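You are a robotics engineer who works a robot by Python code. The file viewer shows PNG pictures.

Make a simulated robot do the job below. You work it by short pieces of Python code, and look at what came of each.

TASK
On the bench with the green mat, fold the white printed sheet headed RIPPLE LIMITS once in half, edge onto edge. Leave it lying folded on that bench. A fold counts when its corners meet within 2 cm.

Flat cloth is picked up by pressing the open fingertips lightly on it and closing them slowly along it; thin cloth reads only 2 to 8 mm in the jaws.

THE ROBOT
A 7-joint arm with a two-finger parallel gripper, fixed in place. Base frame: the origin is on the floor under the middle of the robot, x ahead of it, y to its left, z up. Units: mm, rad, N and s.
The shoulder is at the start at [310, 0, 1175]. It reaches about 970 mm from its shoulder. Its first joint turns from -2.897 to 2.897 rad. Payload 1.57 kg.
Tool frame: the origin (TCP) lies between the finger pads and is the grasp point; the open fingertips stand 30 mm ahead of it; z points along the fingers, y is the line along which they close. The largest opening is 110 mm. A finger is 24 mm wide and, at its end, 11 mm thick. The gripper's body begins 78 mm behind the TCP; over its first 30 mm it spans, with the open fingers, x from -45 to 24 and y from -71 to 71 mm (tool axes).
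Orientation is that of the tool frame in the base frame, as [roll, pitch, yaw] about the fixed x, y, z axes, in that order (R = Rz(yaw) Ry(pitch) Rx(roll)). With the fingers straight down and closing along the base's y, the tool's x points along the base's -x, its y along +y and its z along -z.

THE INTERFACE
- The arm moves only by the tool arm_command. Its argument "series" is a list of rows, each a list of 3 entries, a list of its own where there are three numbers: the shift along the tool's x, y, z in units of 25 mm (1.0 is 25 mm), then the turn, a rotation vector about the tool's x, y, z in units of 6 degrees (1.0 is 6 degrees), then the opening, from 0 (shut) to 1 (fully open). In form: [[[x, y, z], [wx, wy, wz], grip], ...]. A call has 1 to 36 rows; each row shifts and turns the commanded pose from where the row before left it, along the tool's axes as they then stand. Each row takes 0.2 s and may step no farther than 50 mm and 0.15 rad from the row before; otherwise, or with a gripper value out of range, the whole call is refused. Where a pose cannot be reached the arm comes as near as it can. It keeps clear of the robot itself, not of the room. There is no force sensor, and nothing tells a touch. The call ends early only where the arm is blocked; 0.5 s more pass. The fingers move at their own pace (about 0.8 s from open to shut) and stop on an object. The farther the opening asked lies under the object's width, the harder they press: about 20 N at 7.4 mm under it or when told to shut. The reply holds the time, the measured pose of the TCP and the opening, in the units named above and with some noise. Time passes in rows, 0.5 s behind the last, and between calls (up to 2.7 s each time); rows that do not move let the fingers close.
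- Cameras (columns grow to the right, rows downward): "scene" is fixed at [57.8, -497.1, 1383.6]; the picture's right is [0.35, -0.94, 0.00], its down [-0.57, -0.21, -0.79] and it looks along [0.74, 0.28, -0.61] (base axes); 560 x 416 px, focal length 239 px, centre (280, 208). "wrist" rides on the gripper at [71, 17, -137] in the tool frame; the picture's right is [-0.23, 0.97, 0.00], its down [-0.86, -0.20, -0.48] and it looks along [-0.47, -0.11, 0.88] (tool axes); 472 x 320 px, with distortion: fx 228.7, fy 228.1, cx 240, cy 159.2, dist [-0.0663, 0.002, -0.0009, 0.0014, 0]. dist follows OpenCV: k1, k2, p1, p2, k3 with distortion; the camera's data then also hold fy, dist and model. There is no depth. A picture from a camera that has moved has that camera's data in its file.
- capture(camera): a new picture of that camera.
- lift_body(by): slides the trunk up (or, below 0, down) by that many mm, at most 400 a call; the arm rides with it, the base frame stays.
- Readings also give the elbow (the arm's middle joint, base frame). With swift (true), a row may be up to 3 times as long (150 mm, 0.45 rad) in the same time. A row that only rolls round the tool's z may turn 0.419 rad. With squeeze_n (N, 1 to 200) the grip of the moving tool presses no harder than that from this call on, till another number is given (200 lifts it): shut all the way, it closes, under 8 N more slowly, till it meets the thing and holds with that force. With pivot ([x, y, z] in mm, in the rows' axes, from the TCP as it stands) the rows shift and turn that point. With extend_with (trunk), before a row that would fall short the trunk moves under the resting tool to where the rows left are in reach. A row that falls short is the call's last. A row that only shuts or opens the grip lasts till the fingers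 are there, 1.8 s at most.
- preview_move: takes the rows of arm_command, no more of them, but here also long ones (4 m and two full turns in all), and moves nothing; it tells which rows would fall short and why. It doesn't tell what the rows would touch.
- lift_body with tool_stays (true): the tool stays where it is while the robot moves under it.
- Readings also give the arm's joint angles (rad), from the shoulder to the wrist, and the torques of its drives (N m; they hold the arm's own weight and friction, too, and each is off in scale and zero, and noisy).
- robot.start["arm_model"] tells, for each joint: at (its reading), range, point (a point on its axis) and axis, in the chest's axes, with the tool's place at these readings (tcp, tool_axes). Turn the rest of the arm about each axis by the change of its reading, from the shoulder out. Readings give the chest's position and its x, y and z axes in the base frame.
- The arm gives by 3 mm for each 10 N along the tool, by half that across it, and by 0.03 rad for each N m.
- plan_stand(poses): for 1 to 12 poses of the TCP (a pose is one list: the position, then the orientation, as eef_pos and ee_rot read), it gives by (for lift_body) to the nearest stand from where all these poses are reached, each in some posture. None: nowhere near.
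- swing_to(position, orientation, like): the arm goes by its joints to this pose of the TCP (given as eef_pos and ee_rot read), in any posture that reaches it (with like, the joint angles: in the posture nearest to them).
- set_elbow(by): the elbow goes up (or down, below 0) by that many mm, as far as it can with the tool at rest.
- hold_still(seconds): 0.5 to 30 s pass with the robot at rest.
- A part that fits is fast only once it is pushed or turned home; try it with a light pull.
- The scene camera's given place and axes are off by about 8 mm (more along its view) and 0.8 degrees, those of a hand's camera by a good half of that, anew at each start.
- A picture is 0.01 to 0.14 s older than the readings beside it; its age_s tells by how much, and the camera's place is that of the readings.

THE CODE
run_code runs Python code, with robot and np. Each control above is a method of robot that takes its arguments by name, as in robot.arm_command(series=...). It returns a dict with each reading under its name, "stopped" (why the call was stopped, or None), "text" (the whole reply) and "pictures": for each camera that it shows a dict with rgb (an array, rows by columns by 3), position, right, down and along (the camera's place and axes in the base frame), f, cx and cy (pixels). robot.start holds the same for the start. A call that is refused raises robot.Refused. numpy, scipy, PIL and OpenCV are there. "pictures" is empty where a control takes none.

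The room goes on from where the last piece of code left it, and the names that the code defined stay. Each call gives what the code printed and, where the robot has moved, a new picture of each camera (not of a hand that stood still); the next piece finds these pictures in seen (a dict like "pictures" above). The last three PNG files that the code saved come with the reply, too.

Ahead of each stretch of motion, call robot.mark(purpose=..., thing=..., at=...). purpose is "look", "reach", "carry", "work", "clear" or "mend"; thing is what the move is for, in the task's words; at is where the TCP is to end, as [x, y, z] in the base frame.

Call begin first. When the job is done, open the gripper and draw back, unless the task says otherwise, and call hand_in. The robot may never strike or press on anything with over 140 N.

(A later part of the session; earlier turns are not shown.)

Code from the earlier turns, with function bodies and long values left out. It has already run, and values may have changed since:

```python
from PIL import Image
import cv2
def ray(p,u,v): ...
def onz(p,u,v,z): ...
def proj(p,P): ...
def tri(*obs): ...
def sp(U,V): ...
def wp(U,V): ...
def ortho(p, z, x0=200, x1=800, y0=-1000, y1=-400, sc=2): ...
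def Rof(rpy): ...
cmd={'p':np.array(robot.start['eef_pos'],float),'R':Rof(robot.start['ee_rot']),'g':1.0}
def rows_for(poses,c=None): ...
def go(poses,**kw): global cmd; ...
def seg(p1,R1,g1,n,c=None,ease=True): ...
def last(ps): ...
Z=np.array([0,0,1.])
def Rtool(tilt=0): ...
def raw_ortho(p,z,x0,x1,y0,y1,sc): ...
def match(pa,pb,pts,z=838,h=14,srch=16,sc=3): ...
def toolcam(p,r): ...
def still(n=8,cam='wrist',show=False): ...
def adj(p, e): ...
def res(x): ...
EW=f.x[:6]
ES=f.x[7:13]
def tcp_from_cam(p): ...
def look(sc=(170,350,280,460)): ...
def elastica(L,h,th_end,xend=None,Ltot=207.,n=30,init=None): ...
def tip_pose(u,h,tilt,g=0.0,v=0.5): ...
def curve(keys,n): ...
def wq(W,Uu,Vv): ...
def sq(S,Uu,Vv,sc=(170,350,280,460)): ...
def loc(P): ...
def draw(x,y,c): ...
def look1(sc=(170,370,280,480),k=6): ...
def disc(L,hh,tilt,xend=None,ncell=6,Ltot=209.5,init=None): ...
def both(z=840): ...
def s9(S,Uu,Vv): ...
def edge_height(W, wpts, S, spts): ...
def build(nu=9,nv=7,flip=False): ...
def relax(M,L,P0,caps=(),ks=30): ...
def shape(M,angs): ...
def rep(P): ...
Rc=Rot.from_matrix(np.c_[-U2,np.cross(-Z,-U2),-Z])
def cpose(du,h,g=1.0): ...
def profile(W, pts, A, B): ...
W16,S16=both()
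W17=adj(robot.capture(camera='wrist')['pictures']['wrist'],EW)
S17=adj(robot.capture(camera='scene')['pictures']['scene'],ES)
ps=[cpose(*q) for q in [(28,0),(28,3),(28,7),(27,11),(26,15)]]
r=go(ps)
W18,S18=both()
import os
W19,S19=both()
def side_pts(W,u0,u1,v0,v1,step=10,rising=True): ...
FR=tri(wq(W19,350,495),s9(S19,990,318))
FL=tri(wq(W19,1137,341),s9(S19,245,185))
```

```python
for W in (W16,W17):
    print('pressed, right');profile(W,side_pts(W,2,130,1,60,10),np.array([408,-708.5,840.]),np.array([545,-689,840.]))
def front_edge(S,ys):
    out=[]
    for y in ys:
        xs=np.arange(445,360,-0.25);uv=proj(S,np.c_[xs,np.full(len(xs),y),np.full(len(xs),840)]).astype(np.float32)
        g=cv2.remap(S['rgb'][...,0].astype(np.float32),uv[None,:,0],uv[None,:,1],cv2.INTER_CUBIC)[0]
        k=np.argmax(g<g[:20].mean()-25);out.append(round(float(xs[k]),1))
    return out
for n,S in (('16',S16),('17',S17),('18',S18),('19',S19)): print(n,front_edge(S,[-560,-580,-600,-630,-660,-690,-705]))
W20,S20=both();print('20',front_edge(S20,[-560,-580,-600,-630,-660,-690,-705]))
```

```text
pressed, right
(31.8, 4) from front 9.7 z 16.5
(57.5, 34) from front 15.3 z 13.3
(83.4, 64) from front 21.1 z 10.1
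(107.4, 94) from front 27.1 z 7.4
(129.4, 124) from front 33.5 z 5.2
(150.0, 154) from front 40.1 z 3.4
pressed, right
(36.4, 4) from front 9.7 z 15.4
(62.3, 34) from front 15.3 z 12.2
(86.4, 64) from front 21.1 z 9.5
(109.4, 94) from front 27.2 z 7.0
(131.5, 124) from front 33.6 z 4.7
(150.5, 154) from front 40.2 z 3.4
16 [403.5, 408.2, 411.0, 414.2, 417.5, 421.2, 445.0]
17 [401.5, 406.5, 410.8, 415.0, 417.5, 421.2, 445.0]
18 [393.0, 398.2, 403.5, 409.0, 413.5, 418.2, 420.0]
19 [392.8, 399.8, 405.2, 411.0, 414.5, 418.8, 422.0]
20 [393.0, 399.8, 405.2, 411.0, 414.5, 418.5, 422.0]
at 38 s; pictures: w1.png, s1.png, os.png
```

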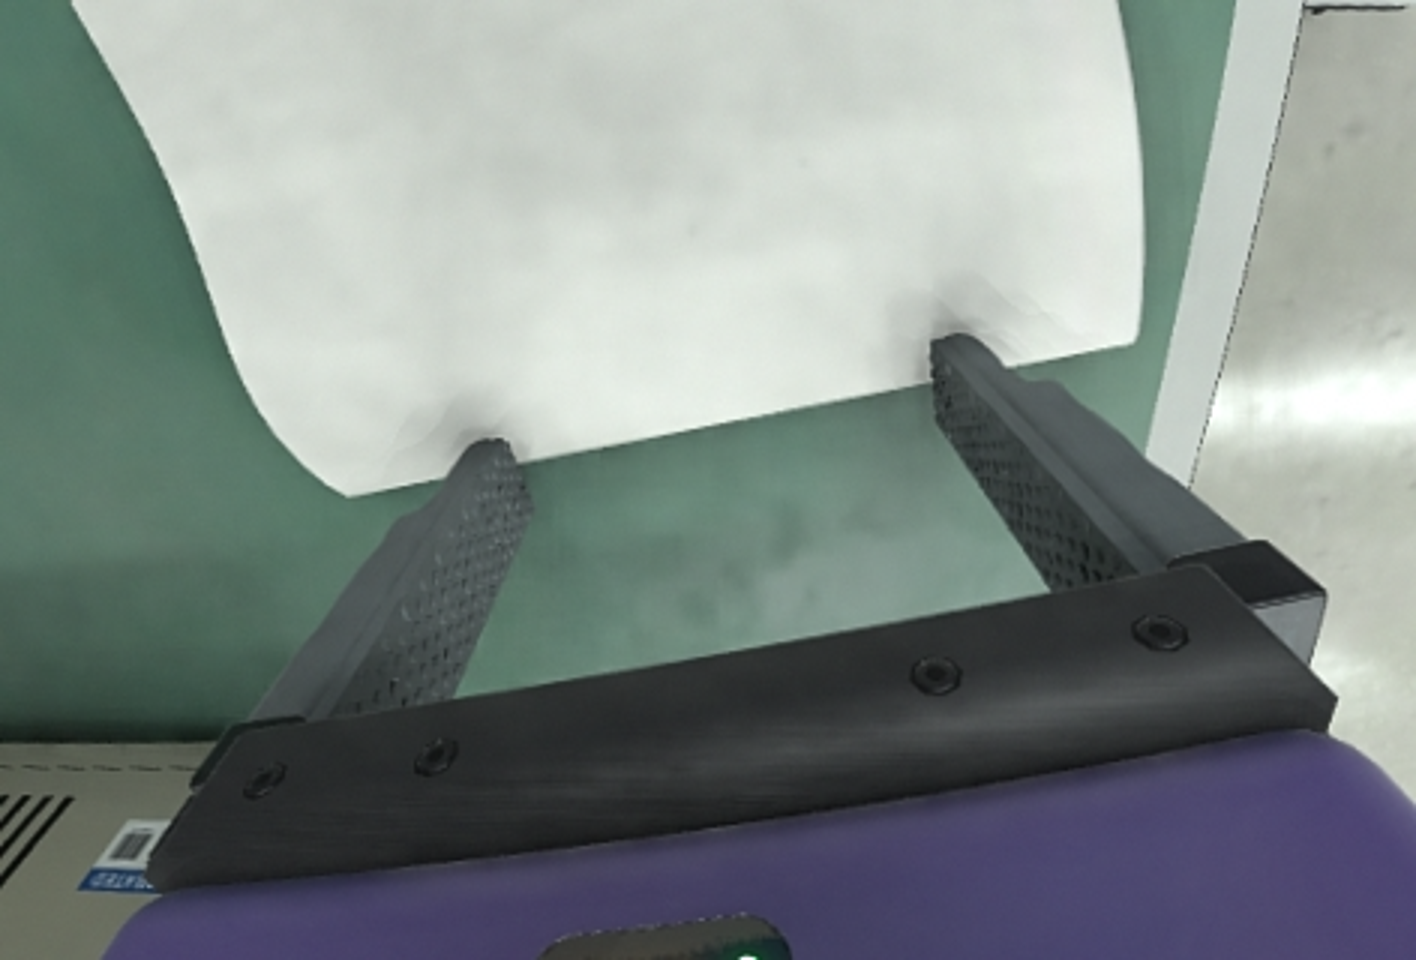

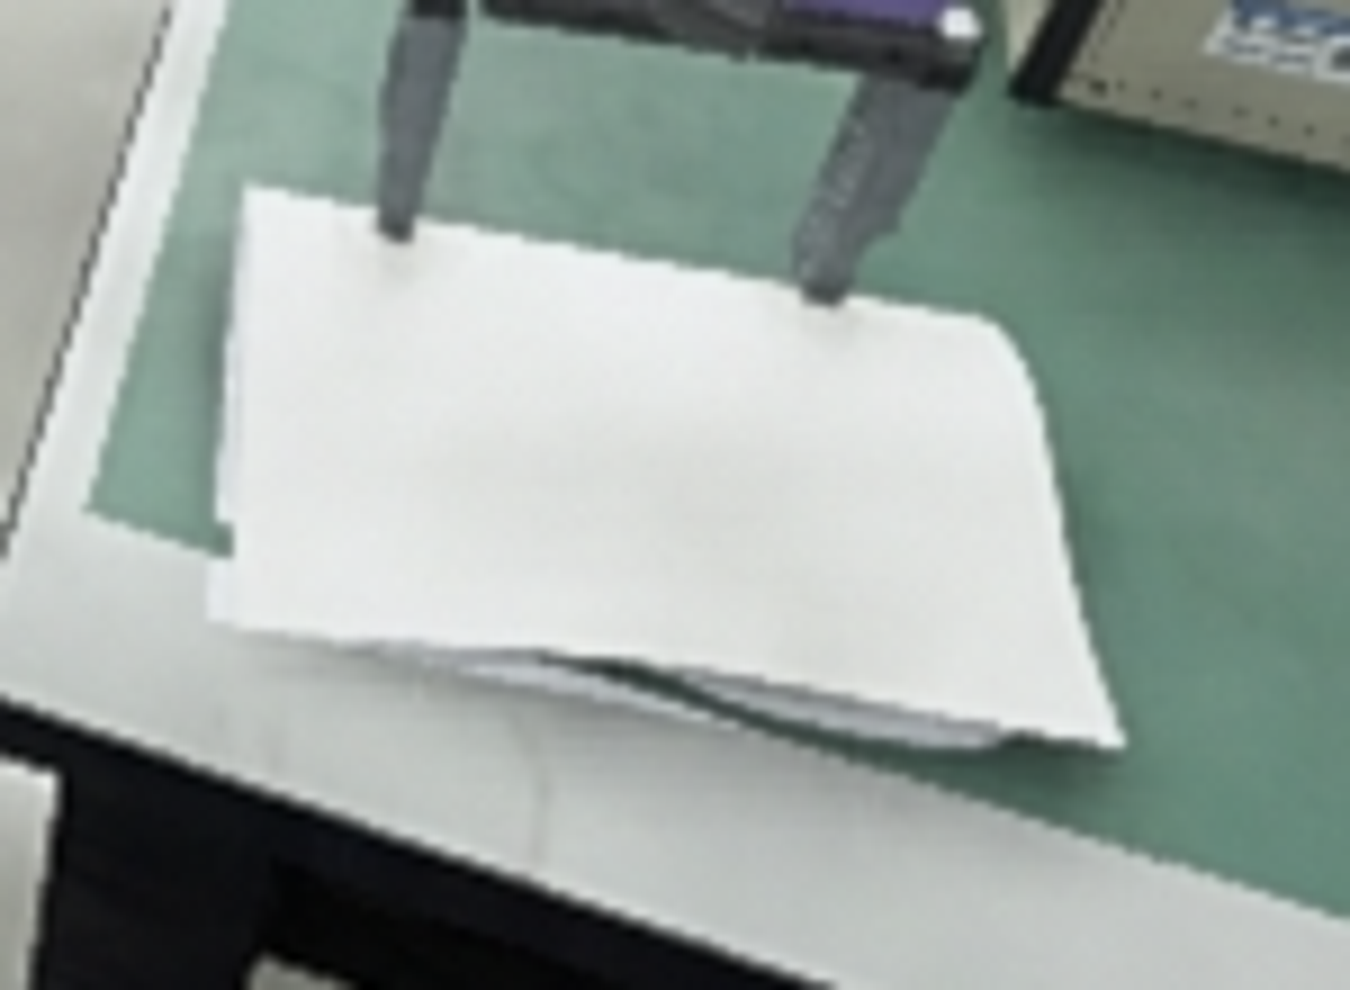

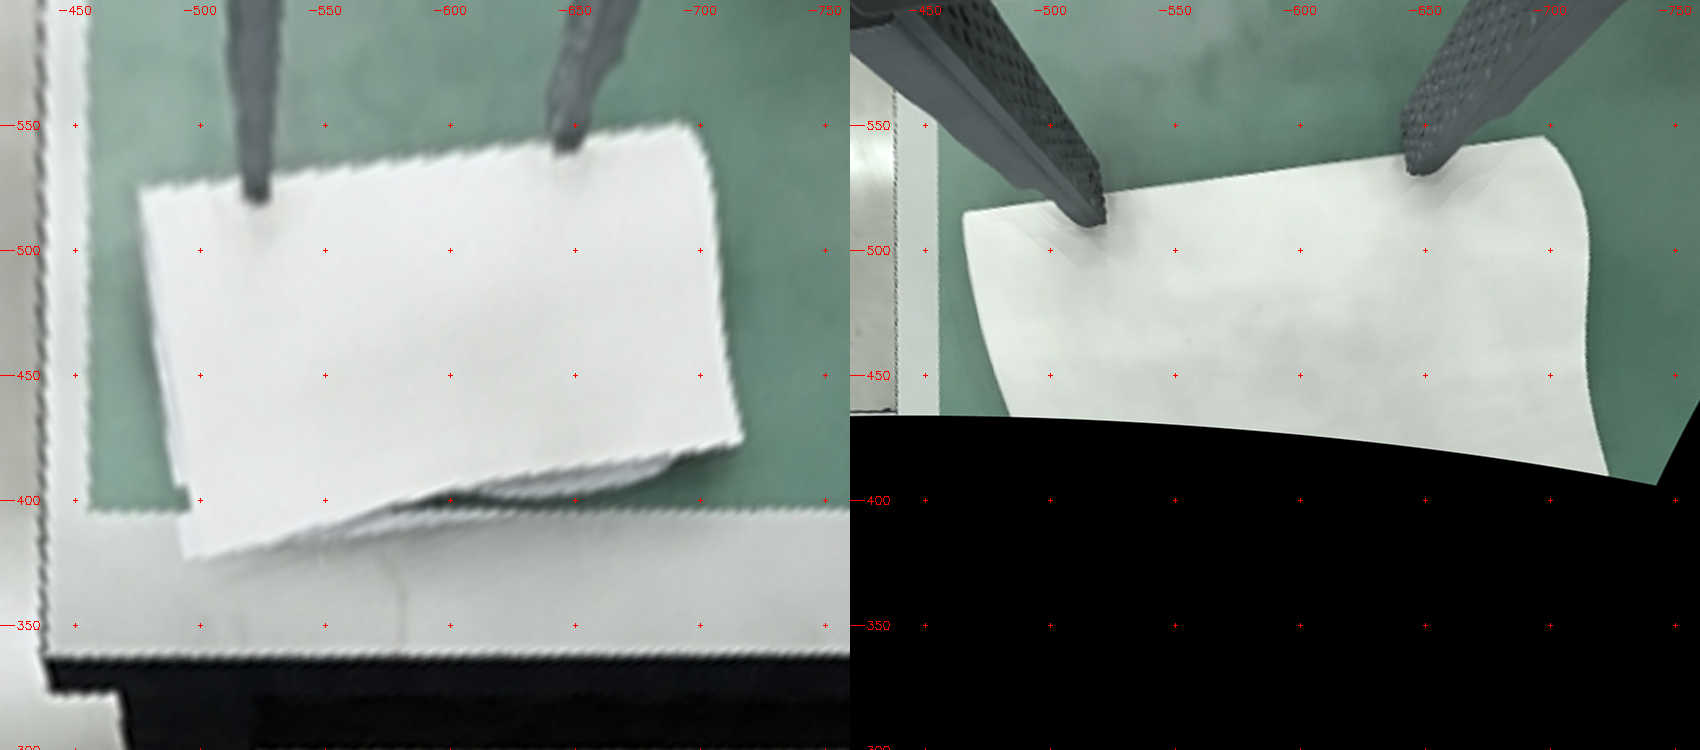

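```python
ps=[cpose(du,h,g/110) for du,h,g in [(26,15,88),(26,14,64),(26,13,40),(25,11,18),(25,8,8),(24.5,4,8),(24,1,8),(24,-2,8),(24,-5,8),(24,-5,8),(24,-5,8)]]
ps+=[cpose(24,-5,g/110) for g in np.linspace(13,110,20)]+[cpose(24,-5,1.0)]*2
robot.mark(purpose="work",thing="crease the fold of the RIPPLE LIMITS sheet",at=cpose(24,1)[0].round().tolist())
r=go(ps)
W21,S21=both()
```

```text
clock: 48.8
eef_pos: [522.8, -581.7, 870.4]
ee_rot: [3.133, -0.003, -2.997]
opening: 109.6
joint angles: [0.627, 1.557, 1.698, 1.279, 1.543, 1.45, 1.093]
joint torques: [2.55, 16.2, -5.62, -0.79, -0.08, -0.27, -0.13]
elbow: [596.5, -254.6, 1155.9]
joints allow a turn about the tool's z of: [1.92, -4.014]
trunk travel left (down, up): [-342.0, 268.0]
chest position: [309.7, -0.7, 1166.0]
chest axes: [[1.0, 0.0, -0.0004], [0.0, 1.0, 0.0005], [0.0004, -0.0005, 1.0]]
stopped None cmd [ 523.7 -581.4  866.1] err [-0.9 -0.3  4.3] rot err [ 0.0081  0.0042 -0.002 ]
at 49 s; pictures: scene, wrist, w1.png, s1.png, os.png
```

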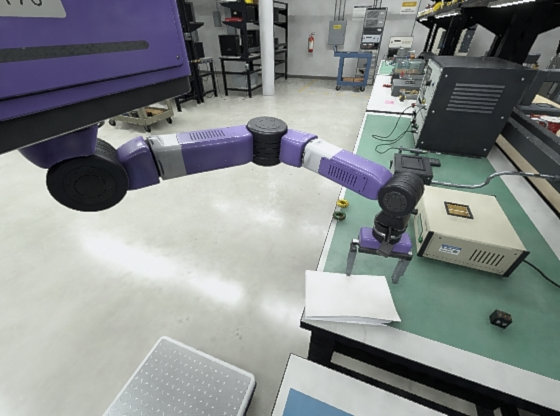

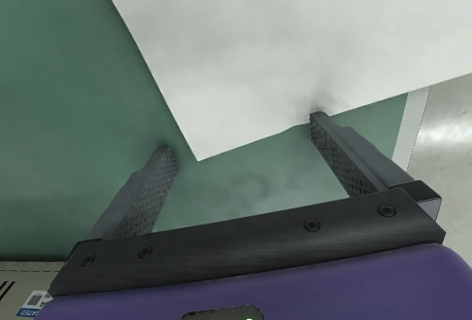

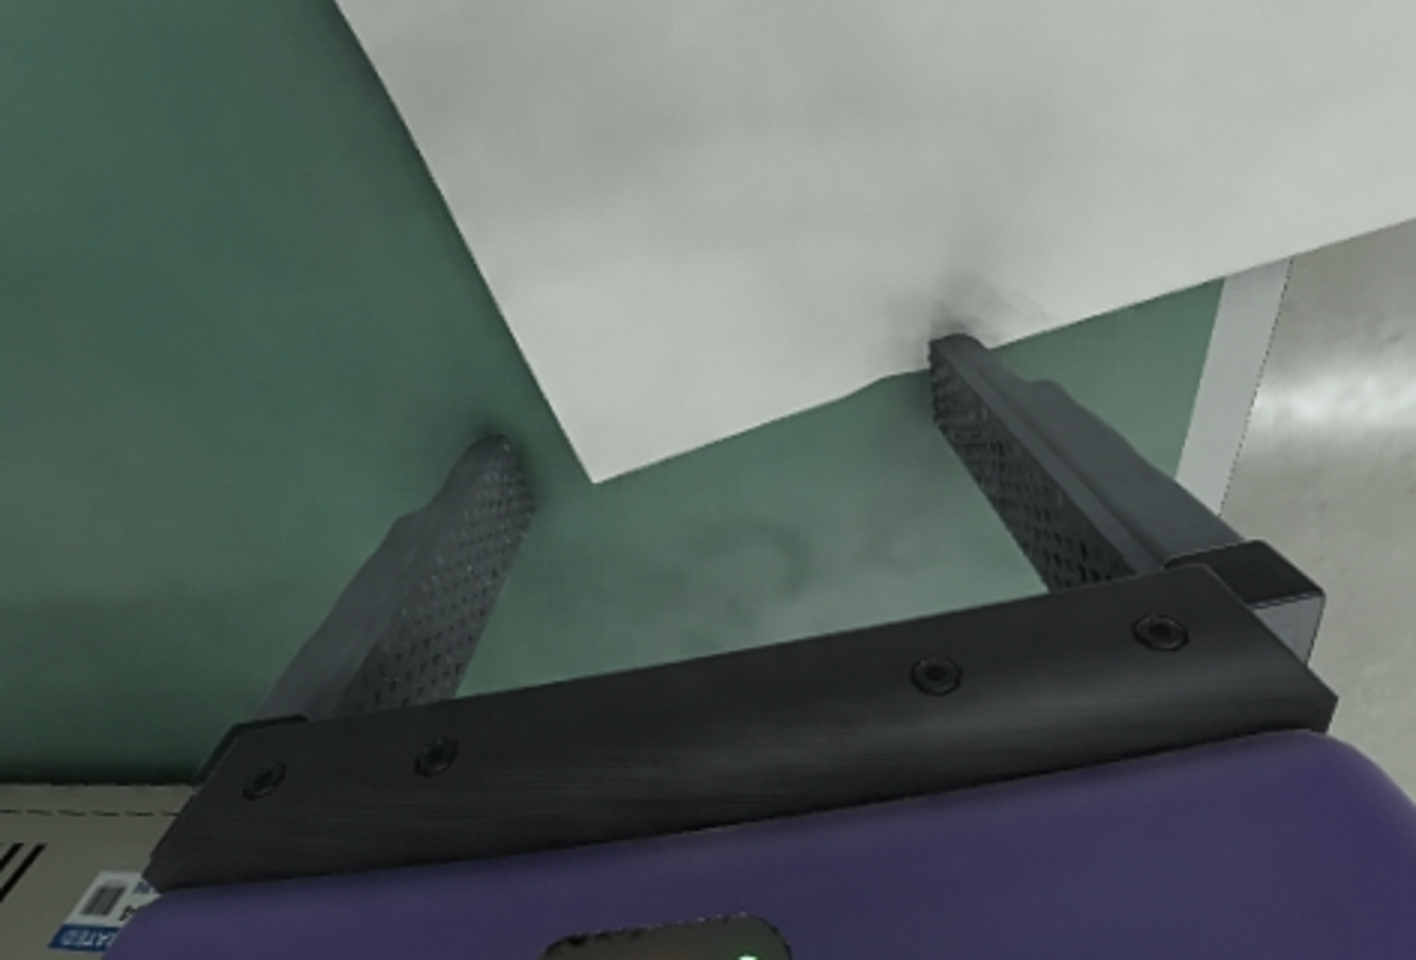

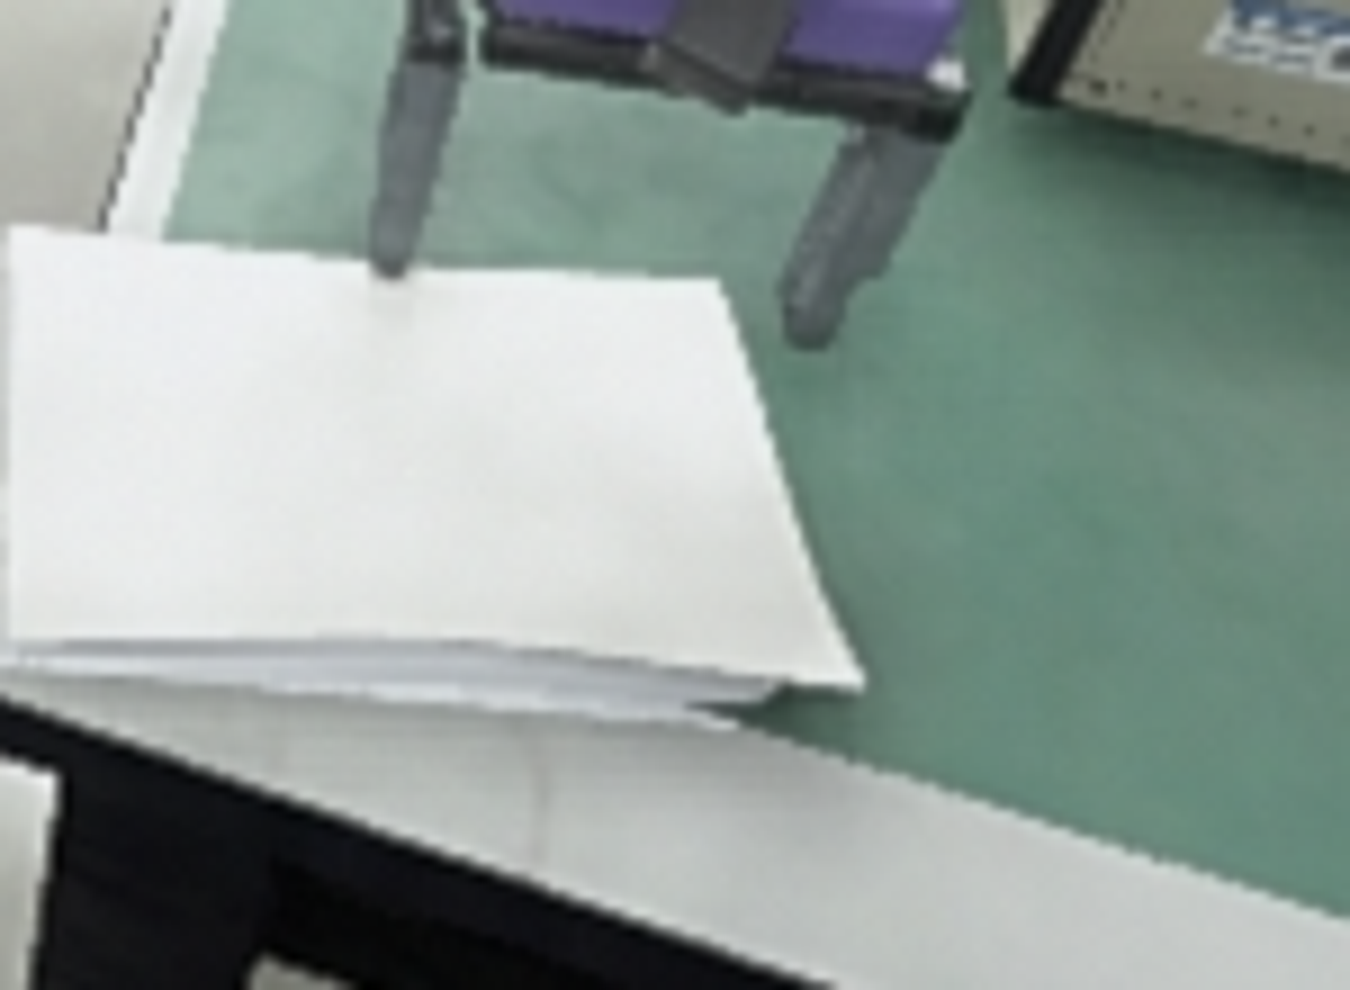

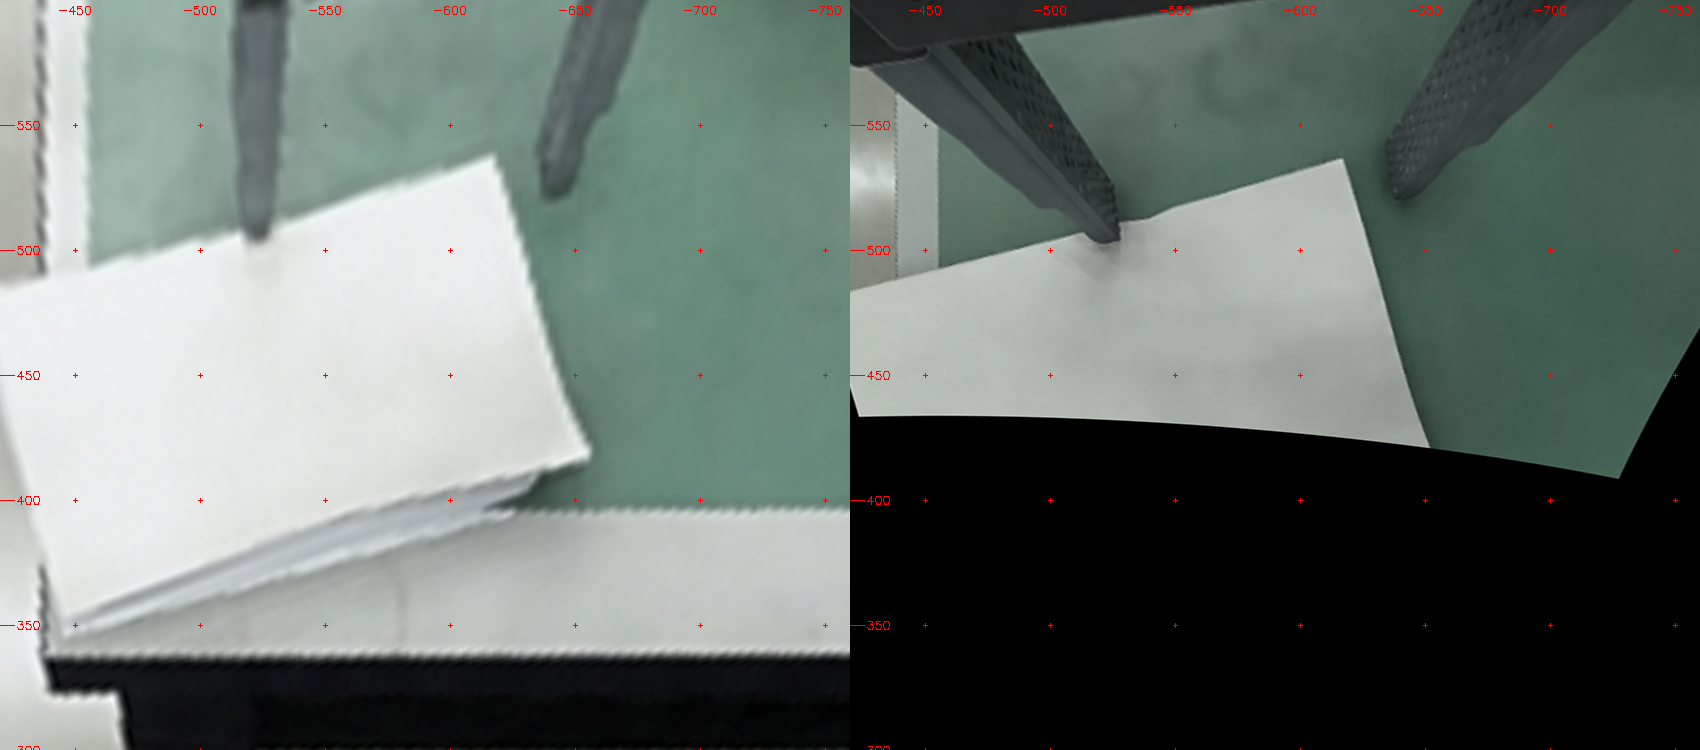

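```python
pA=cmd['p'].copy();pB=pA+np.array([16,-63,0.])
robot.mark(purpose="mend",thing="slide the folded RIPPLE LIMITS sheet back from the bench edge",at=(pB+Z*5).round().tolist())
r=go(seg(pB,Rc,1.0,10))
W22,S22=both()
```

```text
clock: 51.1
eef_pos: [538.9, -644.6, 868.9]
ee_rot: [3.133, -0.003, -2.997]
opening: 109.5
joint angles: [0.827, 1.536, 1.682, 0.862, 1.52, 1.47, 1.309]
joint torques: [1.8, 20.47, -5.17, -1.81, 0.57, -1.04, -0.05]
elbow: [536.6, -307.2, 1148.4]
joints allow a turn about the tool's z of: [1.571, -4.189]
trunk travel left (down, up): [-342.0, 268.0]
chest position: [309.6, -0.8, 1166.0]
chest axes: [[1.0, 0.0001, -0.0003], [-0.0001, 1.0, 0.0006], [0.0003, -0.0006, 1.0]]
stopped None cmd [ 539.7 -644.4  866.1] err [-0.8 -0.2  2.8] rot err [ 0.0081  0.0042 -0.002 ]
at 51 s; pictures: scene, wrist, w1.png, s1.png, os.png
```

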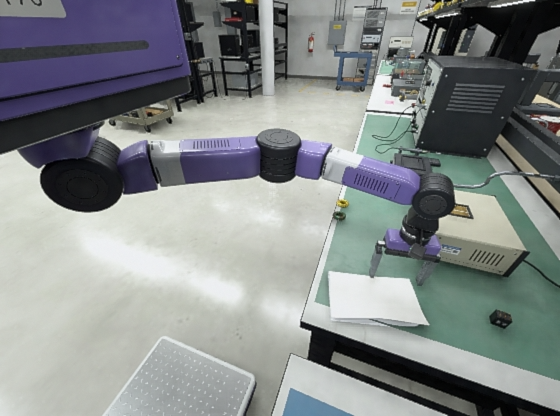

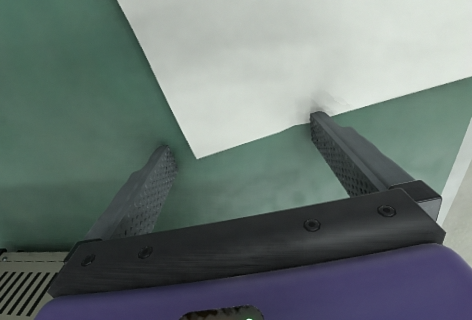

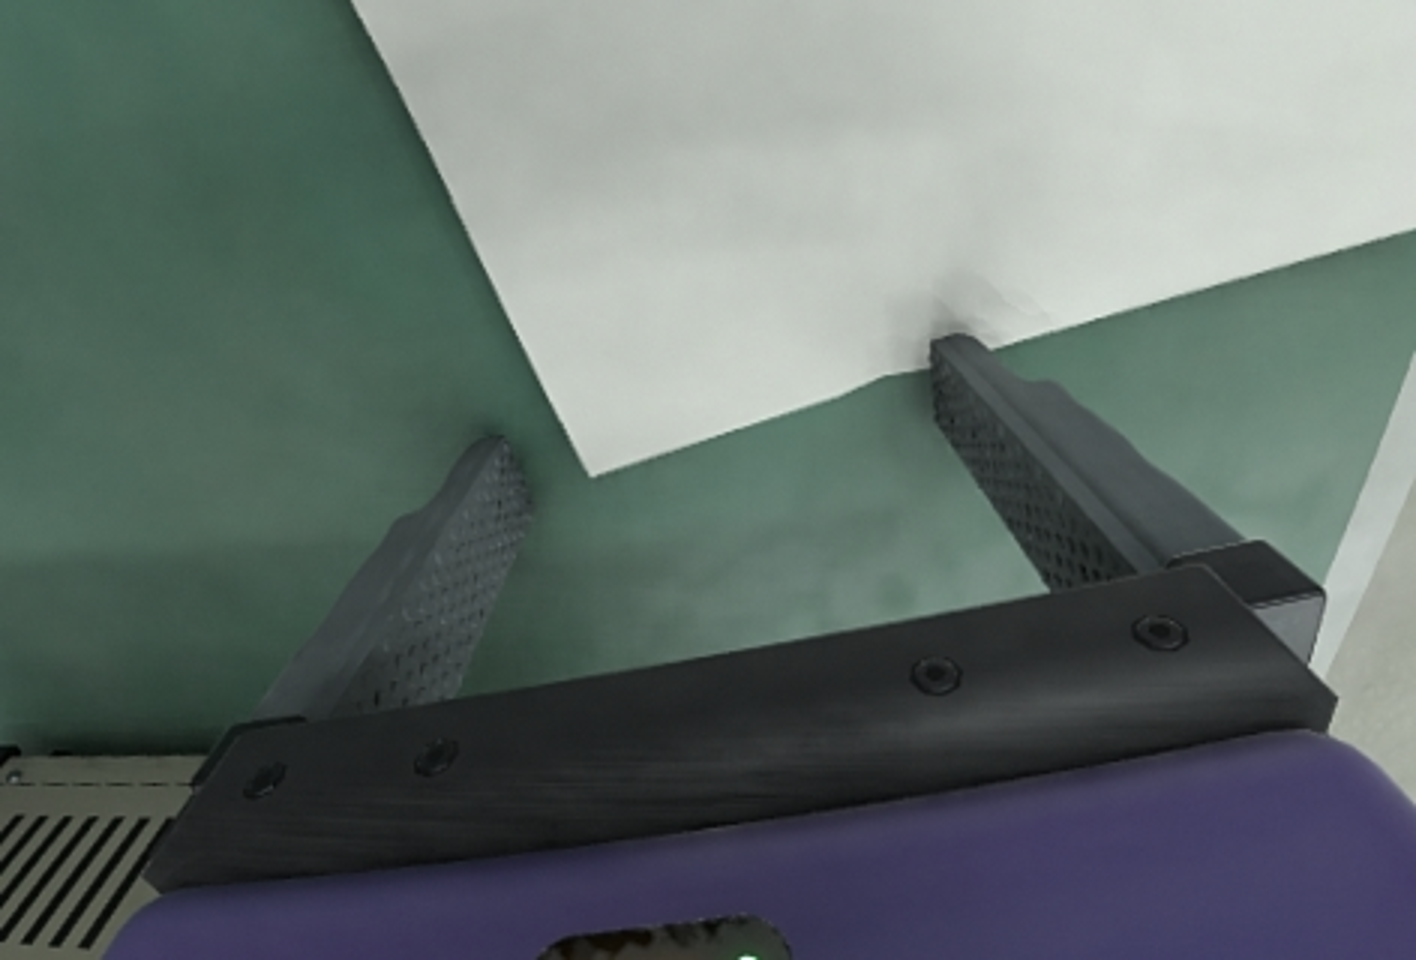

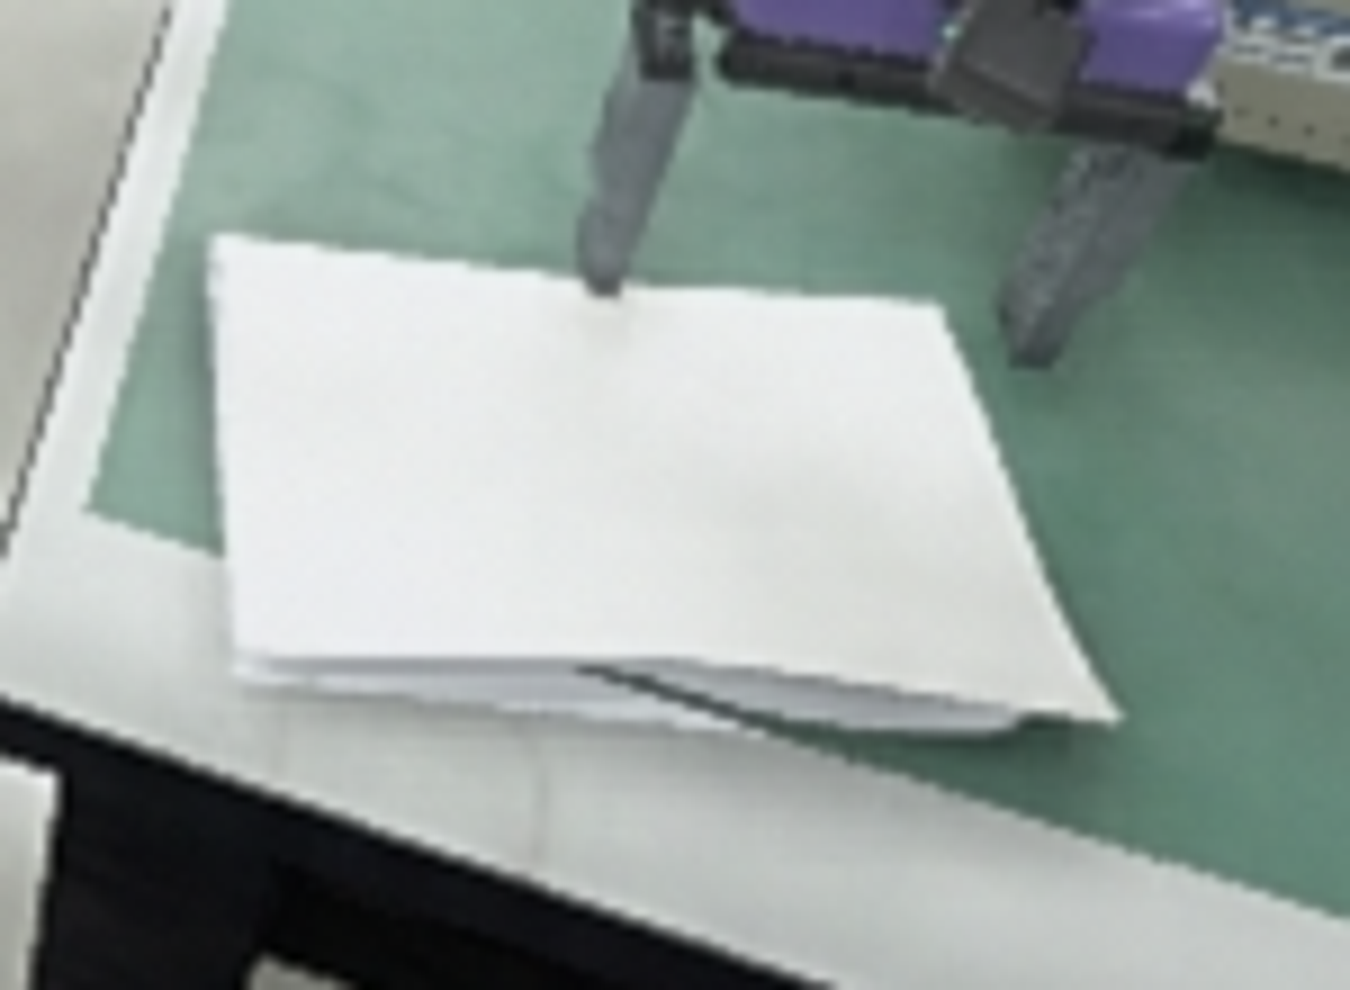

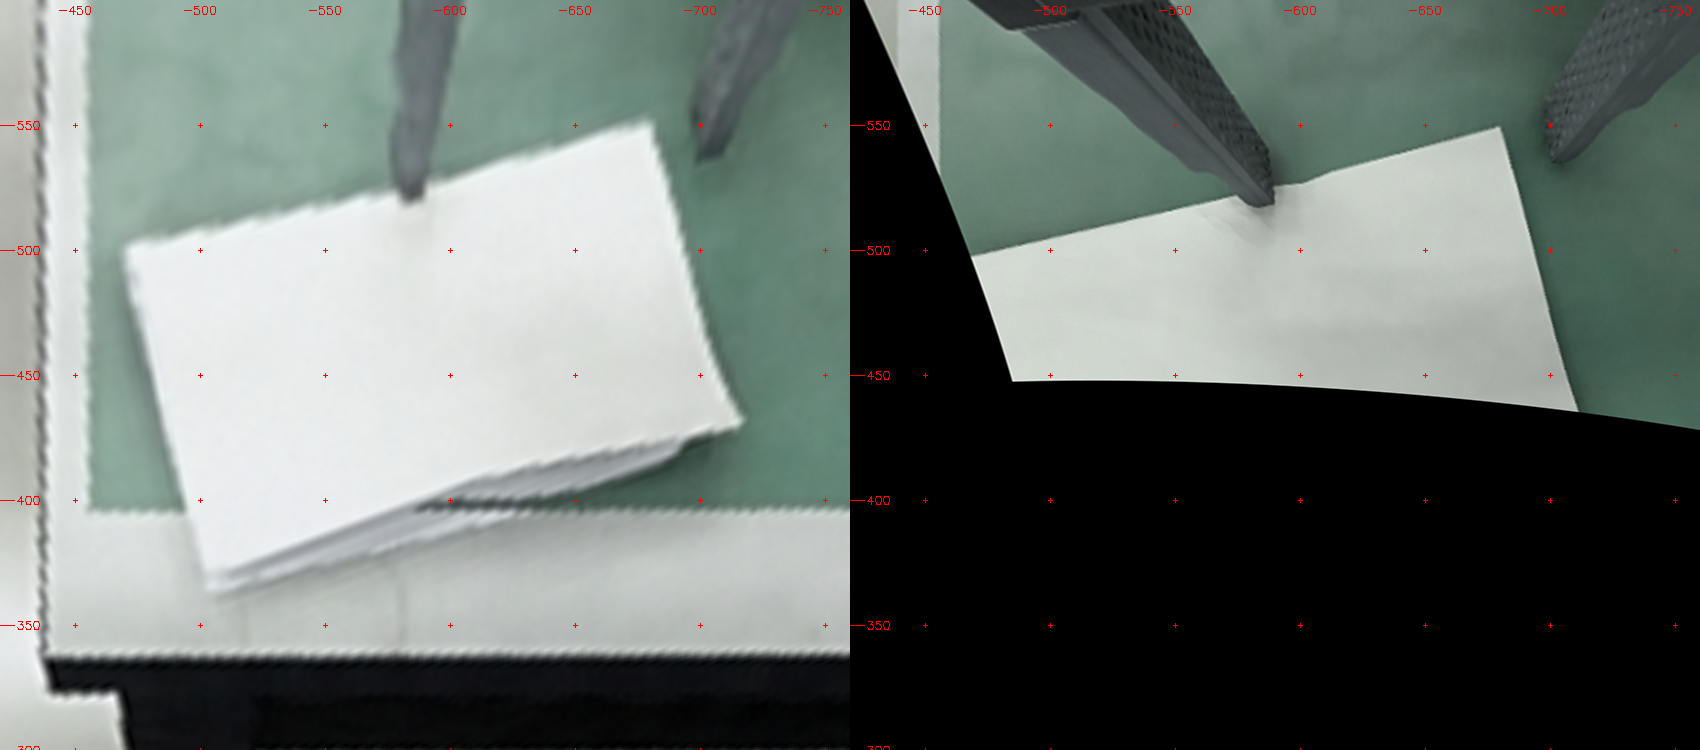

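```python
pA=cmd['p'].copy()
ps=[(pA+Z*d,Rc,1.0) for d in (4,8,13,19,25)]
robot.mark(purpose="clear",thing="let go of the RIPPLE LIMITS sheet",at=ps[-1][0].round().tolist())
r=go(ps)
W23,S23=both()
```

```text
clock: 52.6
eef_pos: [539.0, -645.7, 890.2]
ee_rot: [-3.14, 0.0, -2.993]
opening: 109.9
joint angles: [0.817, 1.566, 1.674, 0.885, 1.511, 1.489, 1.297]
joint torques: [1.89, 25.5, -7.58, -1.68, -0.15, 0.34, -0.01]
elbow: [543.5, -303.9, 1161.9]
joints allow a turn about the tool's z of: [1.571, -4.363]
trunk travel left (down, up): [-342.0, 268.0]
chest position: [309.8, -1.3, 1165.9]
chest axes: [[1.0, 0.0, -0.0005], [0.0, 1.0, 0.001], [0.0005, -0.001, 1.0]]
stopped None cmd [ 539.7 -644.4  891.1] err [-0.7 -1.3 -0.9] rot err [-0.0016 -0.0002  0.002 ]
at 53 s; pictures: scene, wrist, w1.png, s1.png, os.png
```

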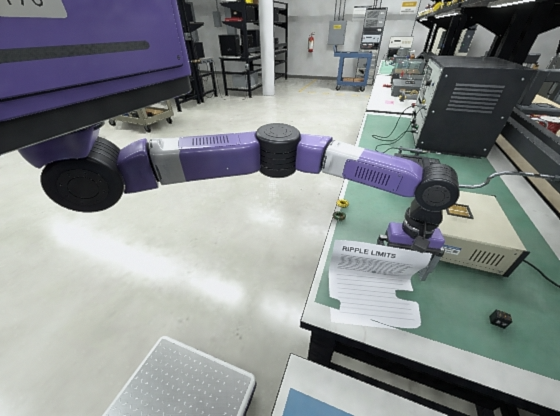

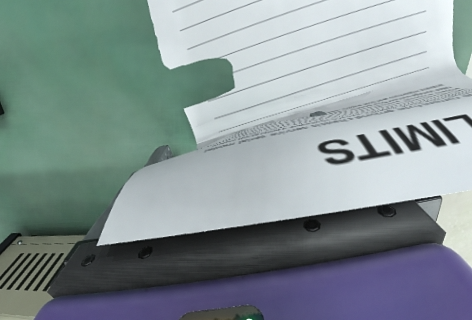

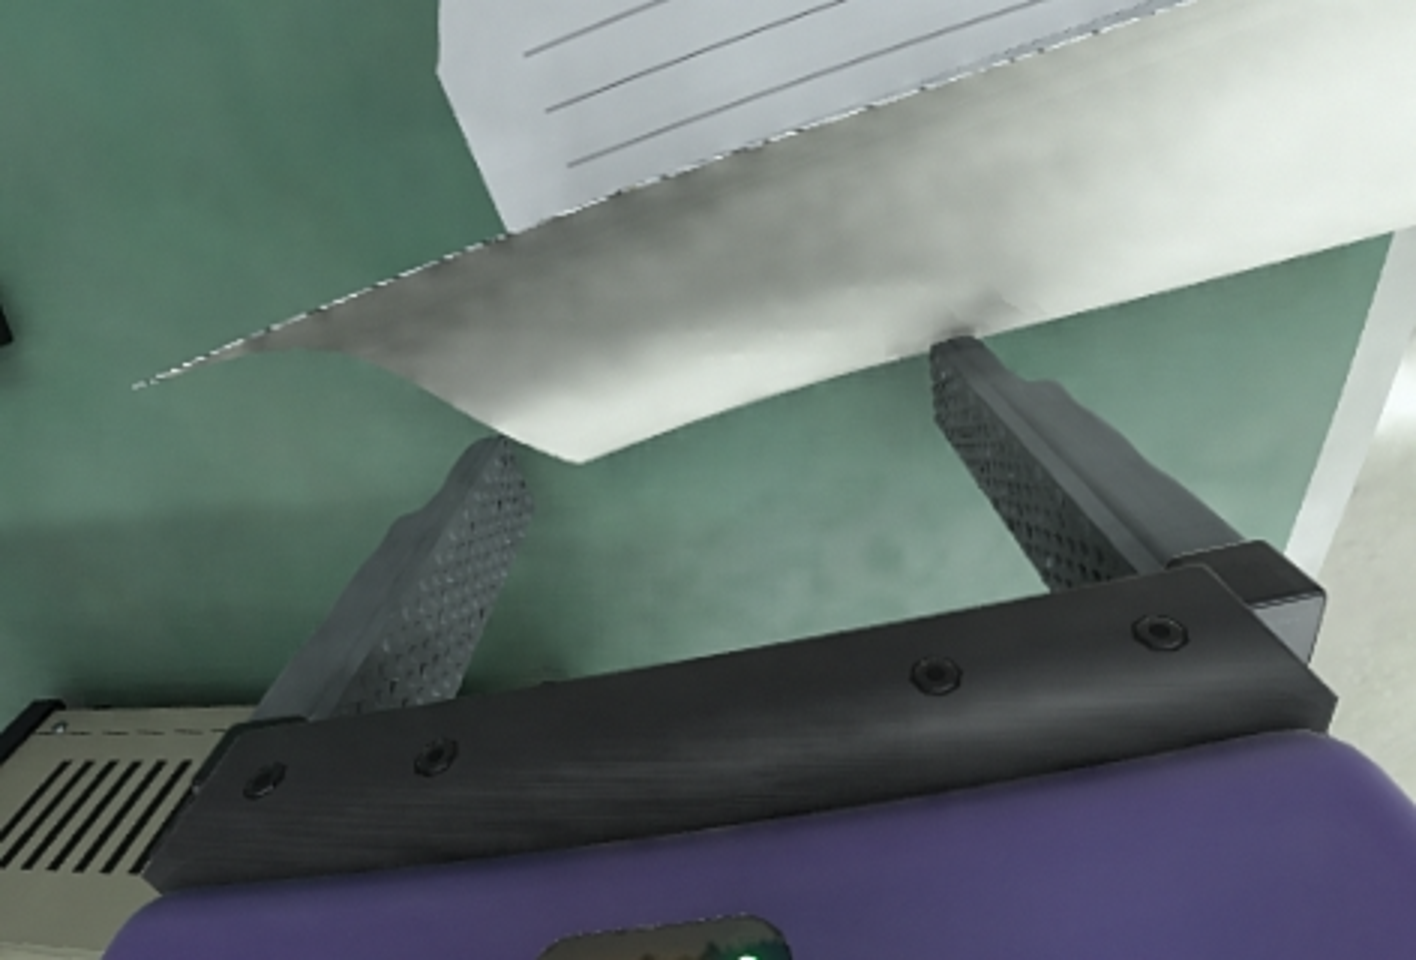

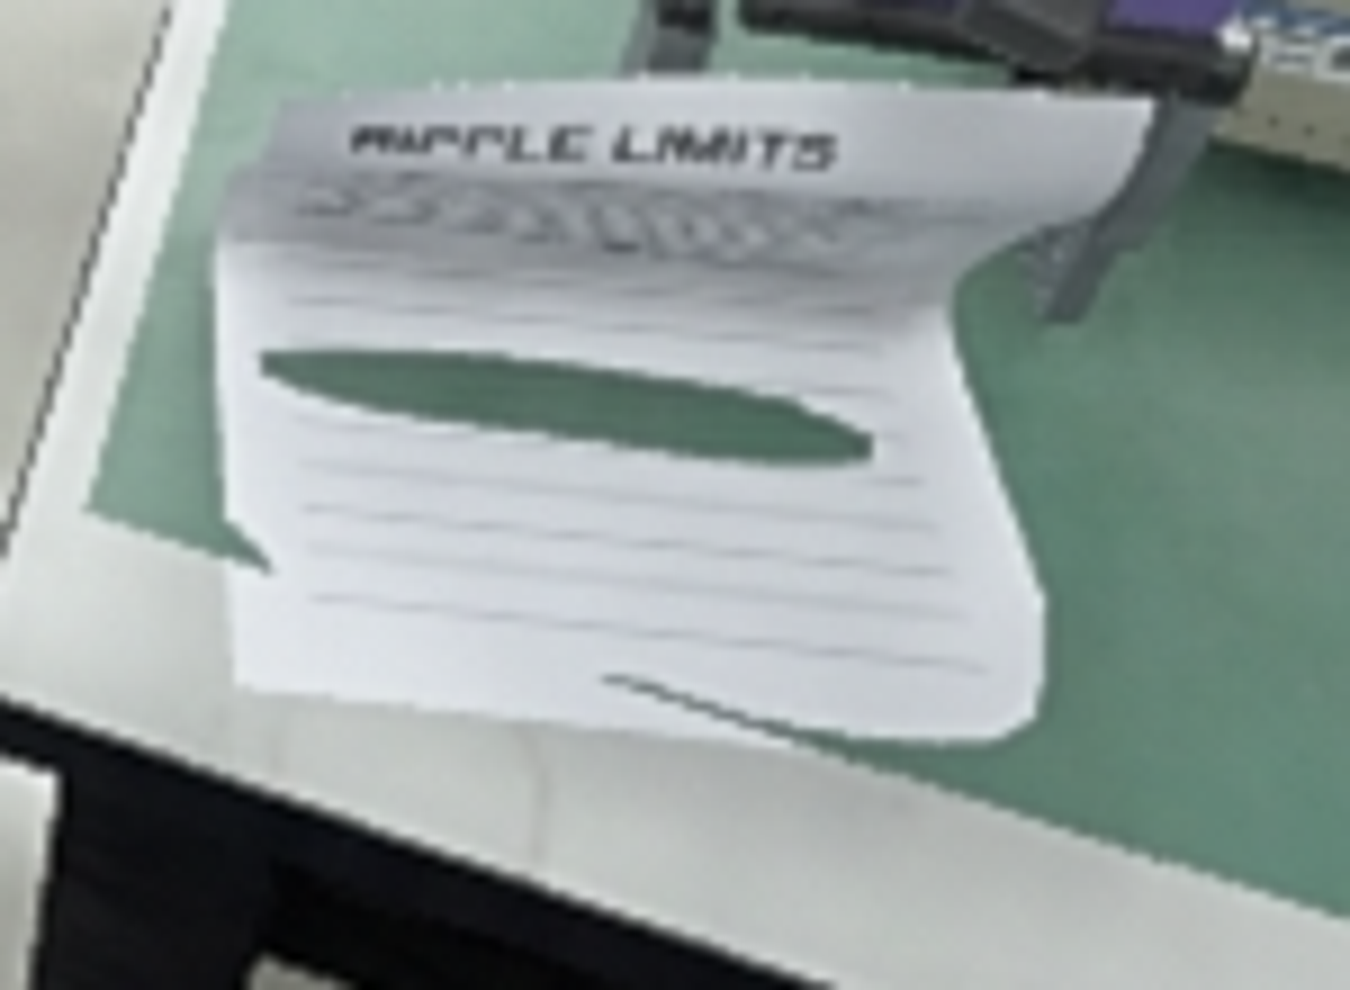

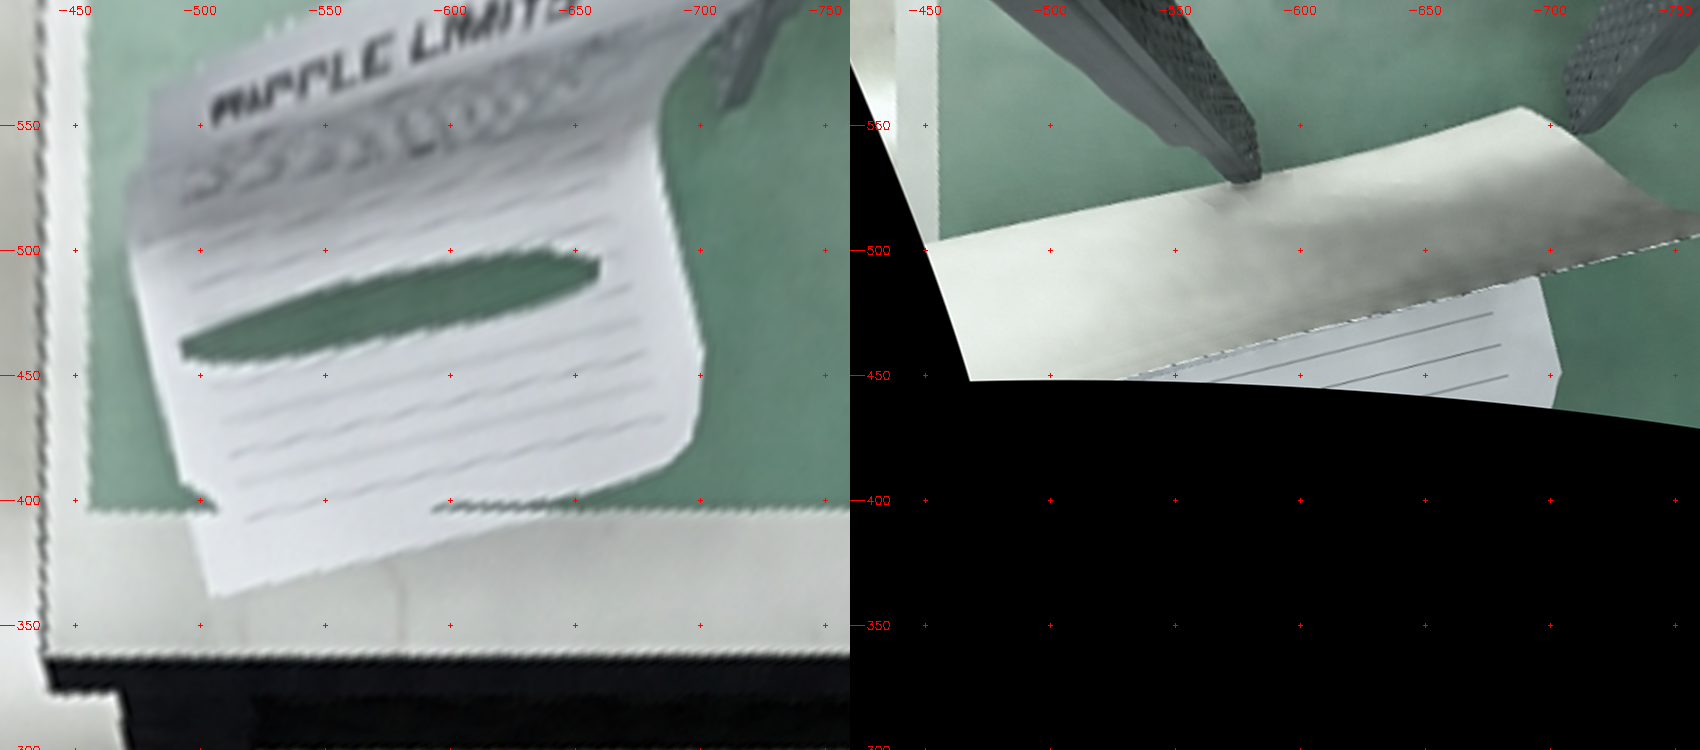

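```python
W24,S24=look1((215,345,305,455),9)
```

```text
at 54 s; pictures: w1.png, s1.png
```

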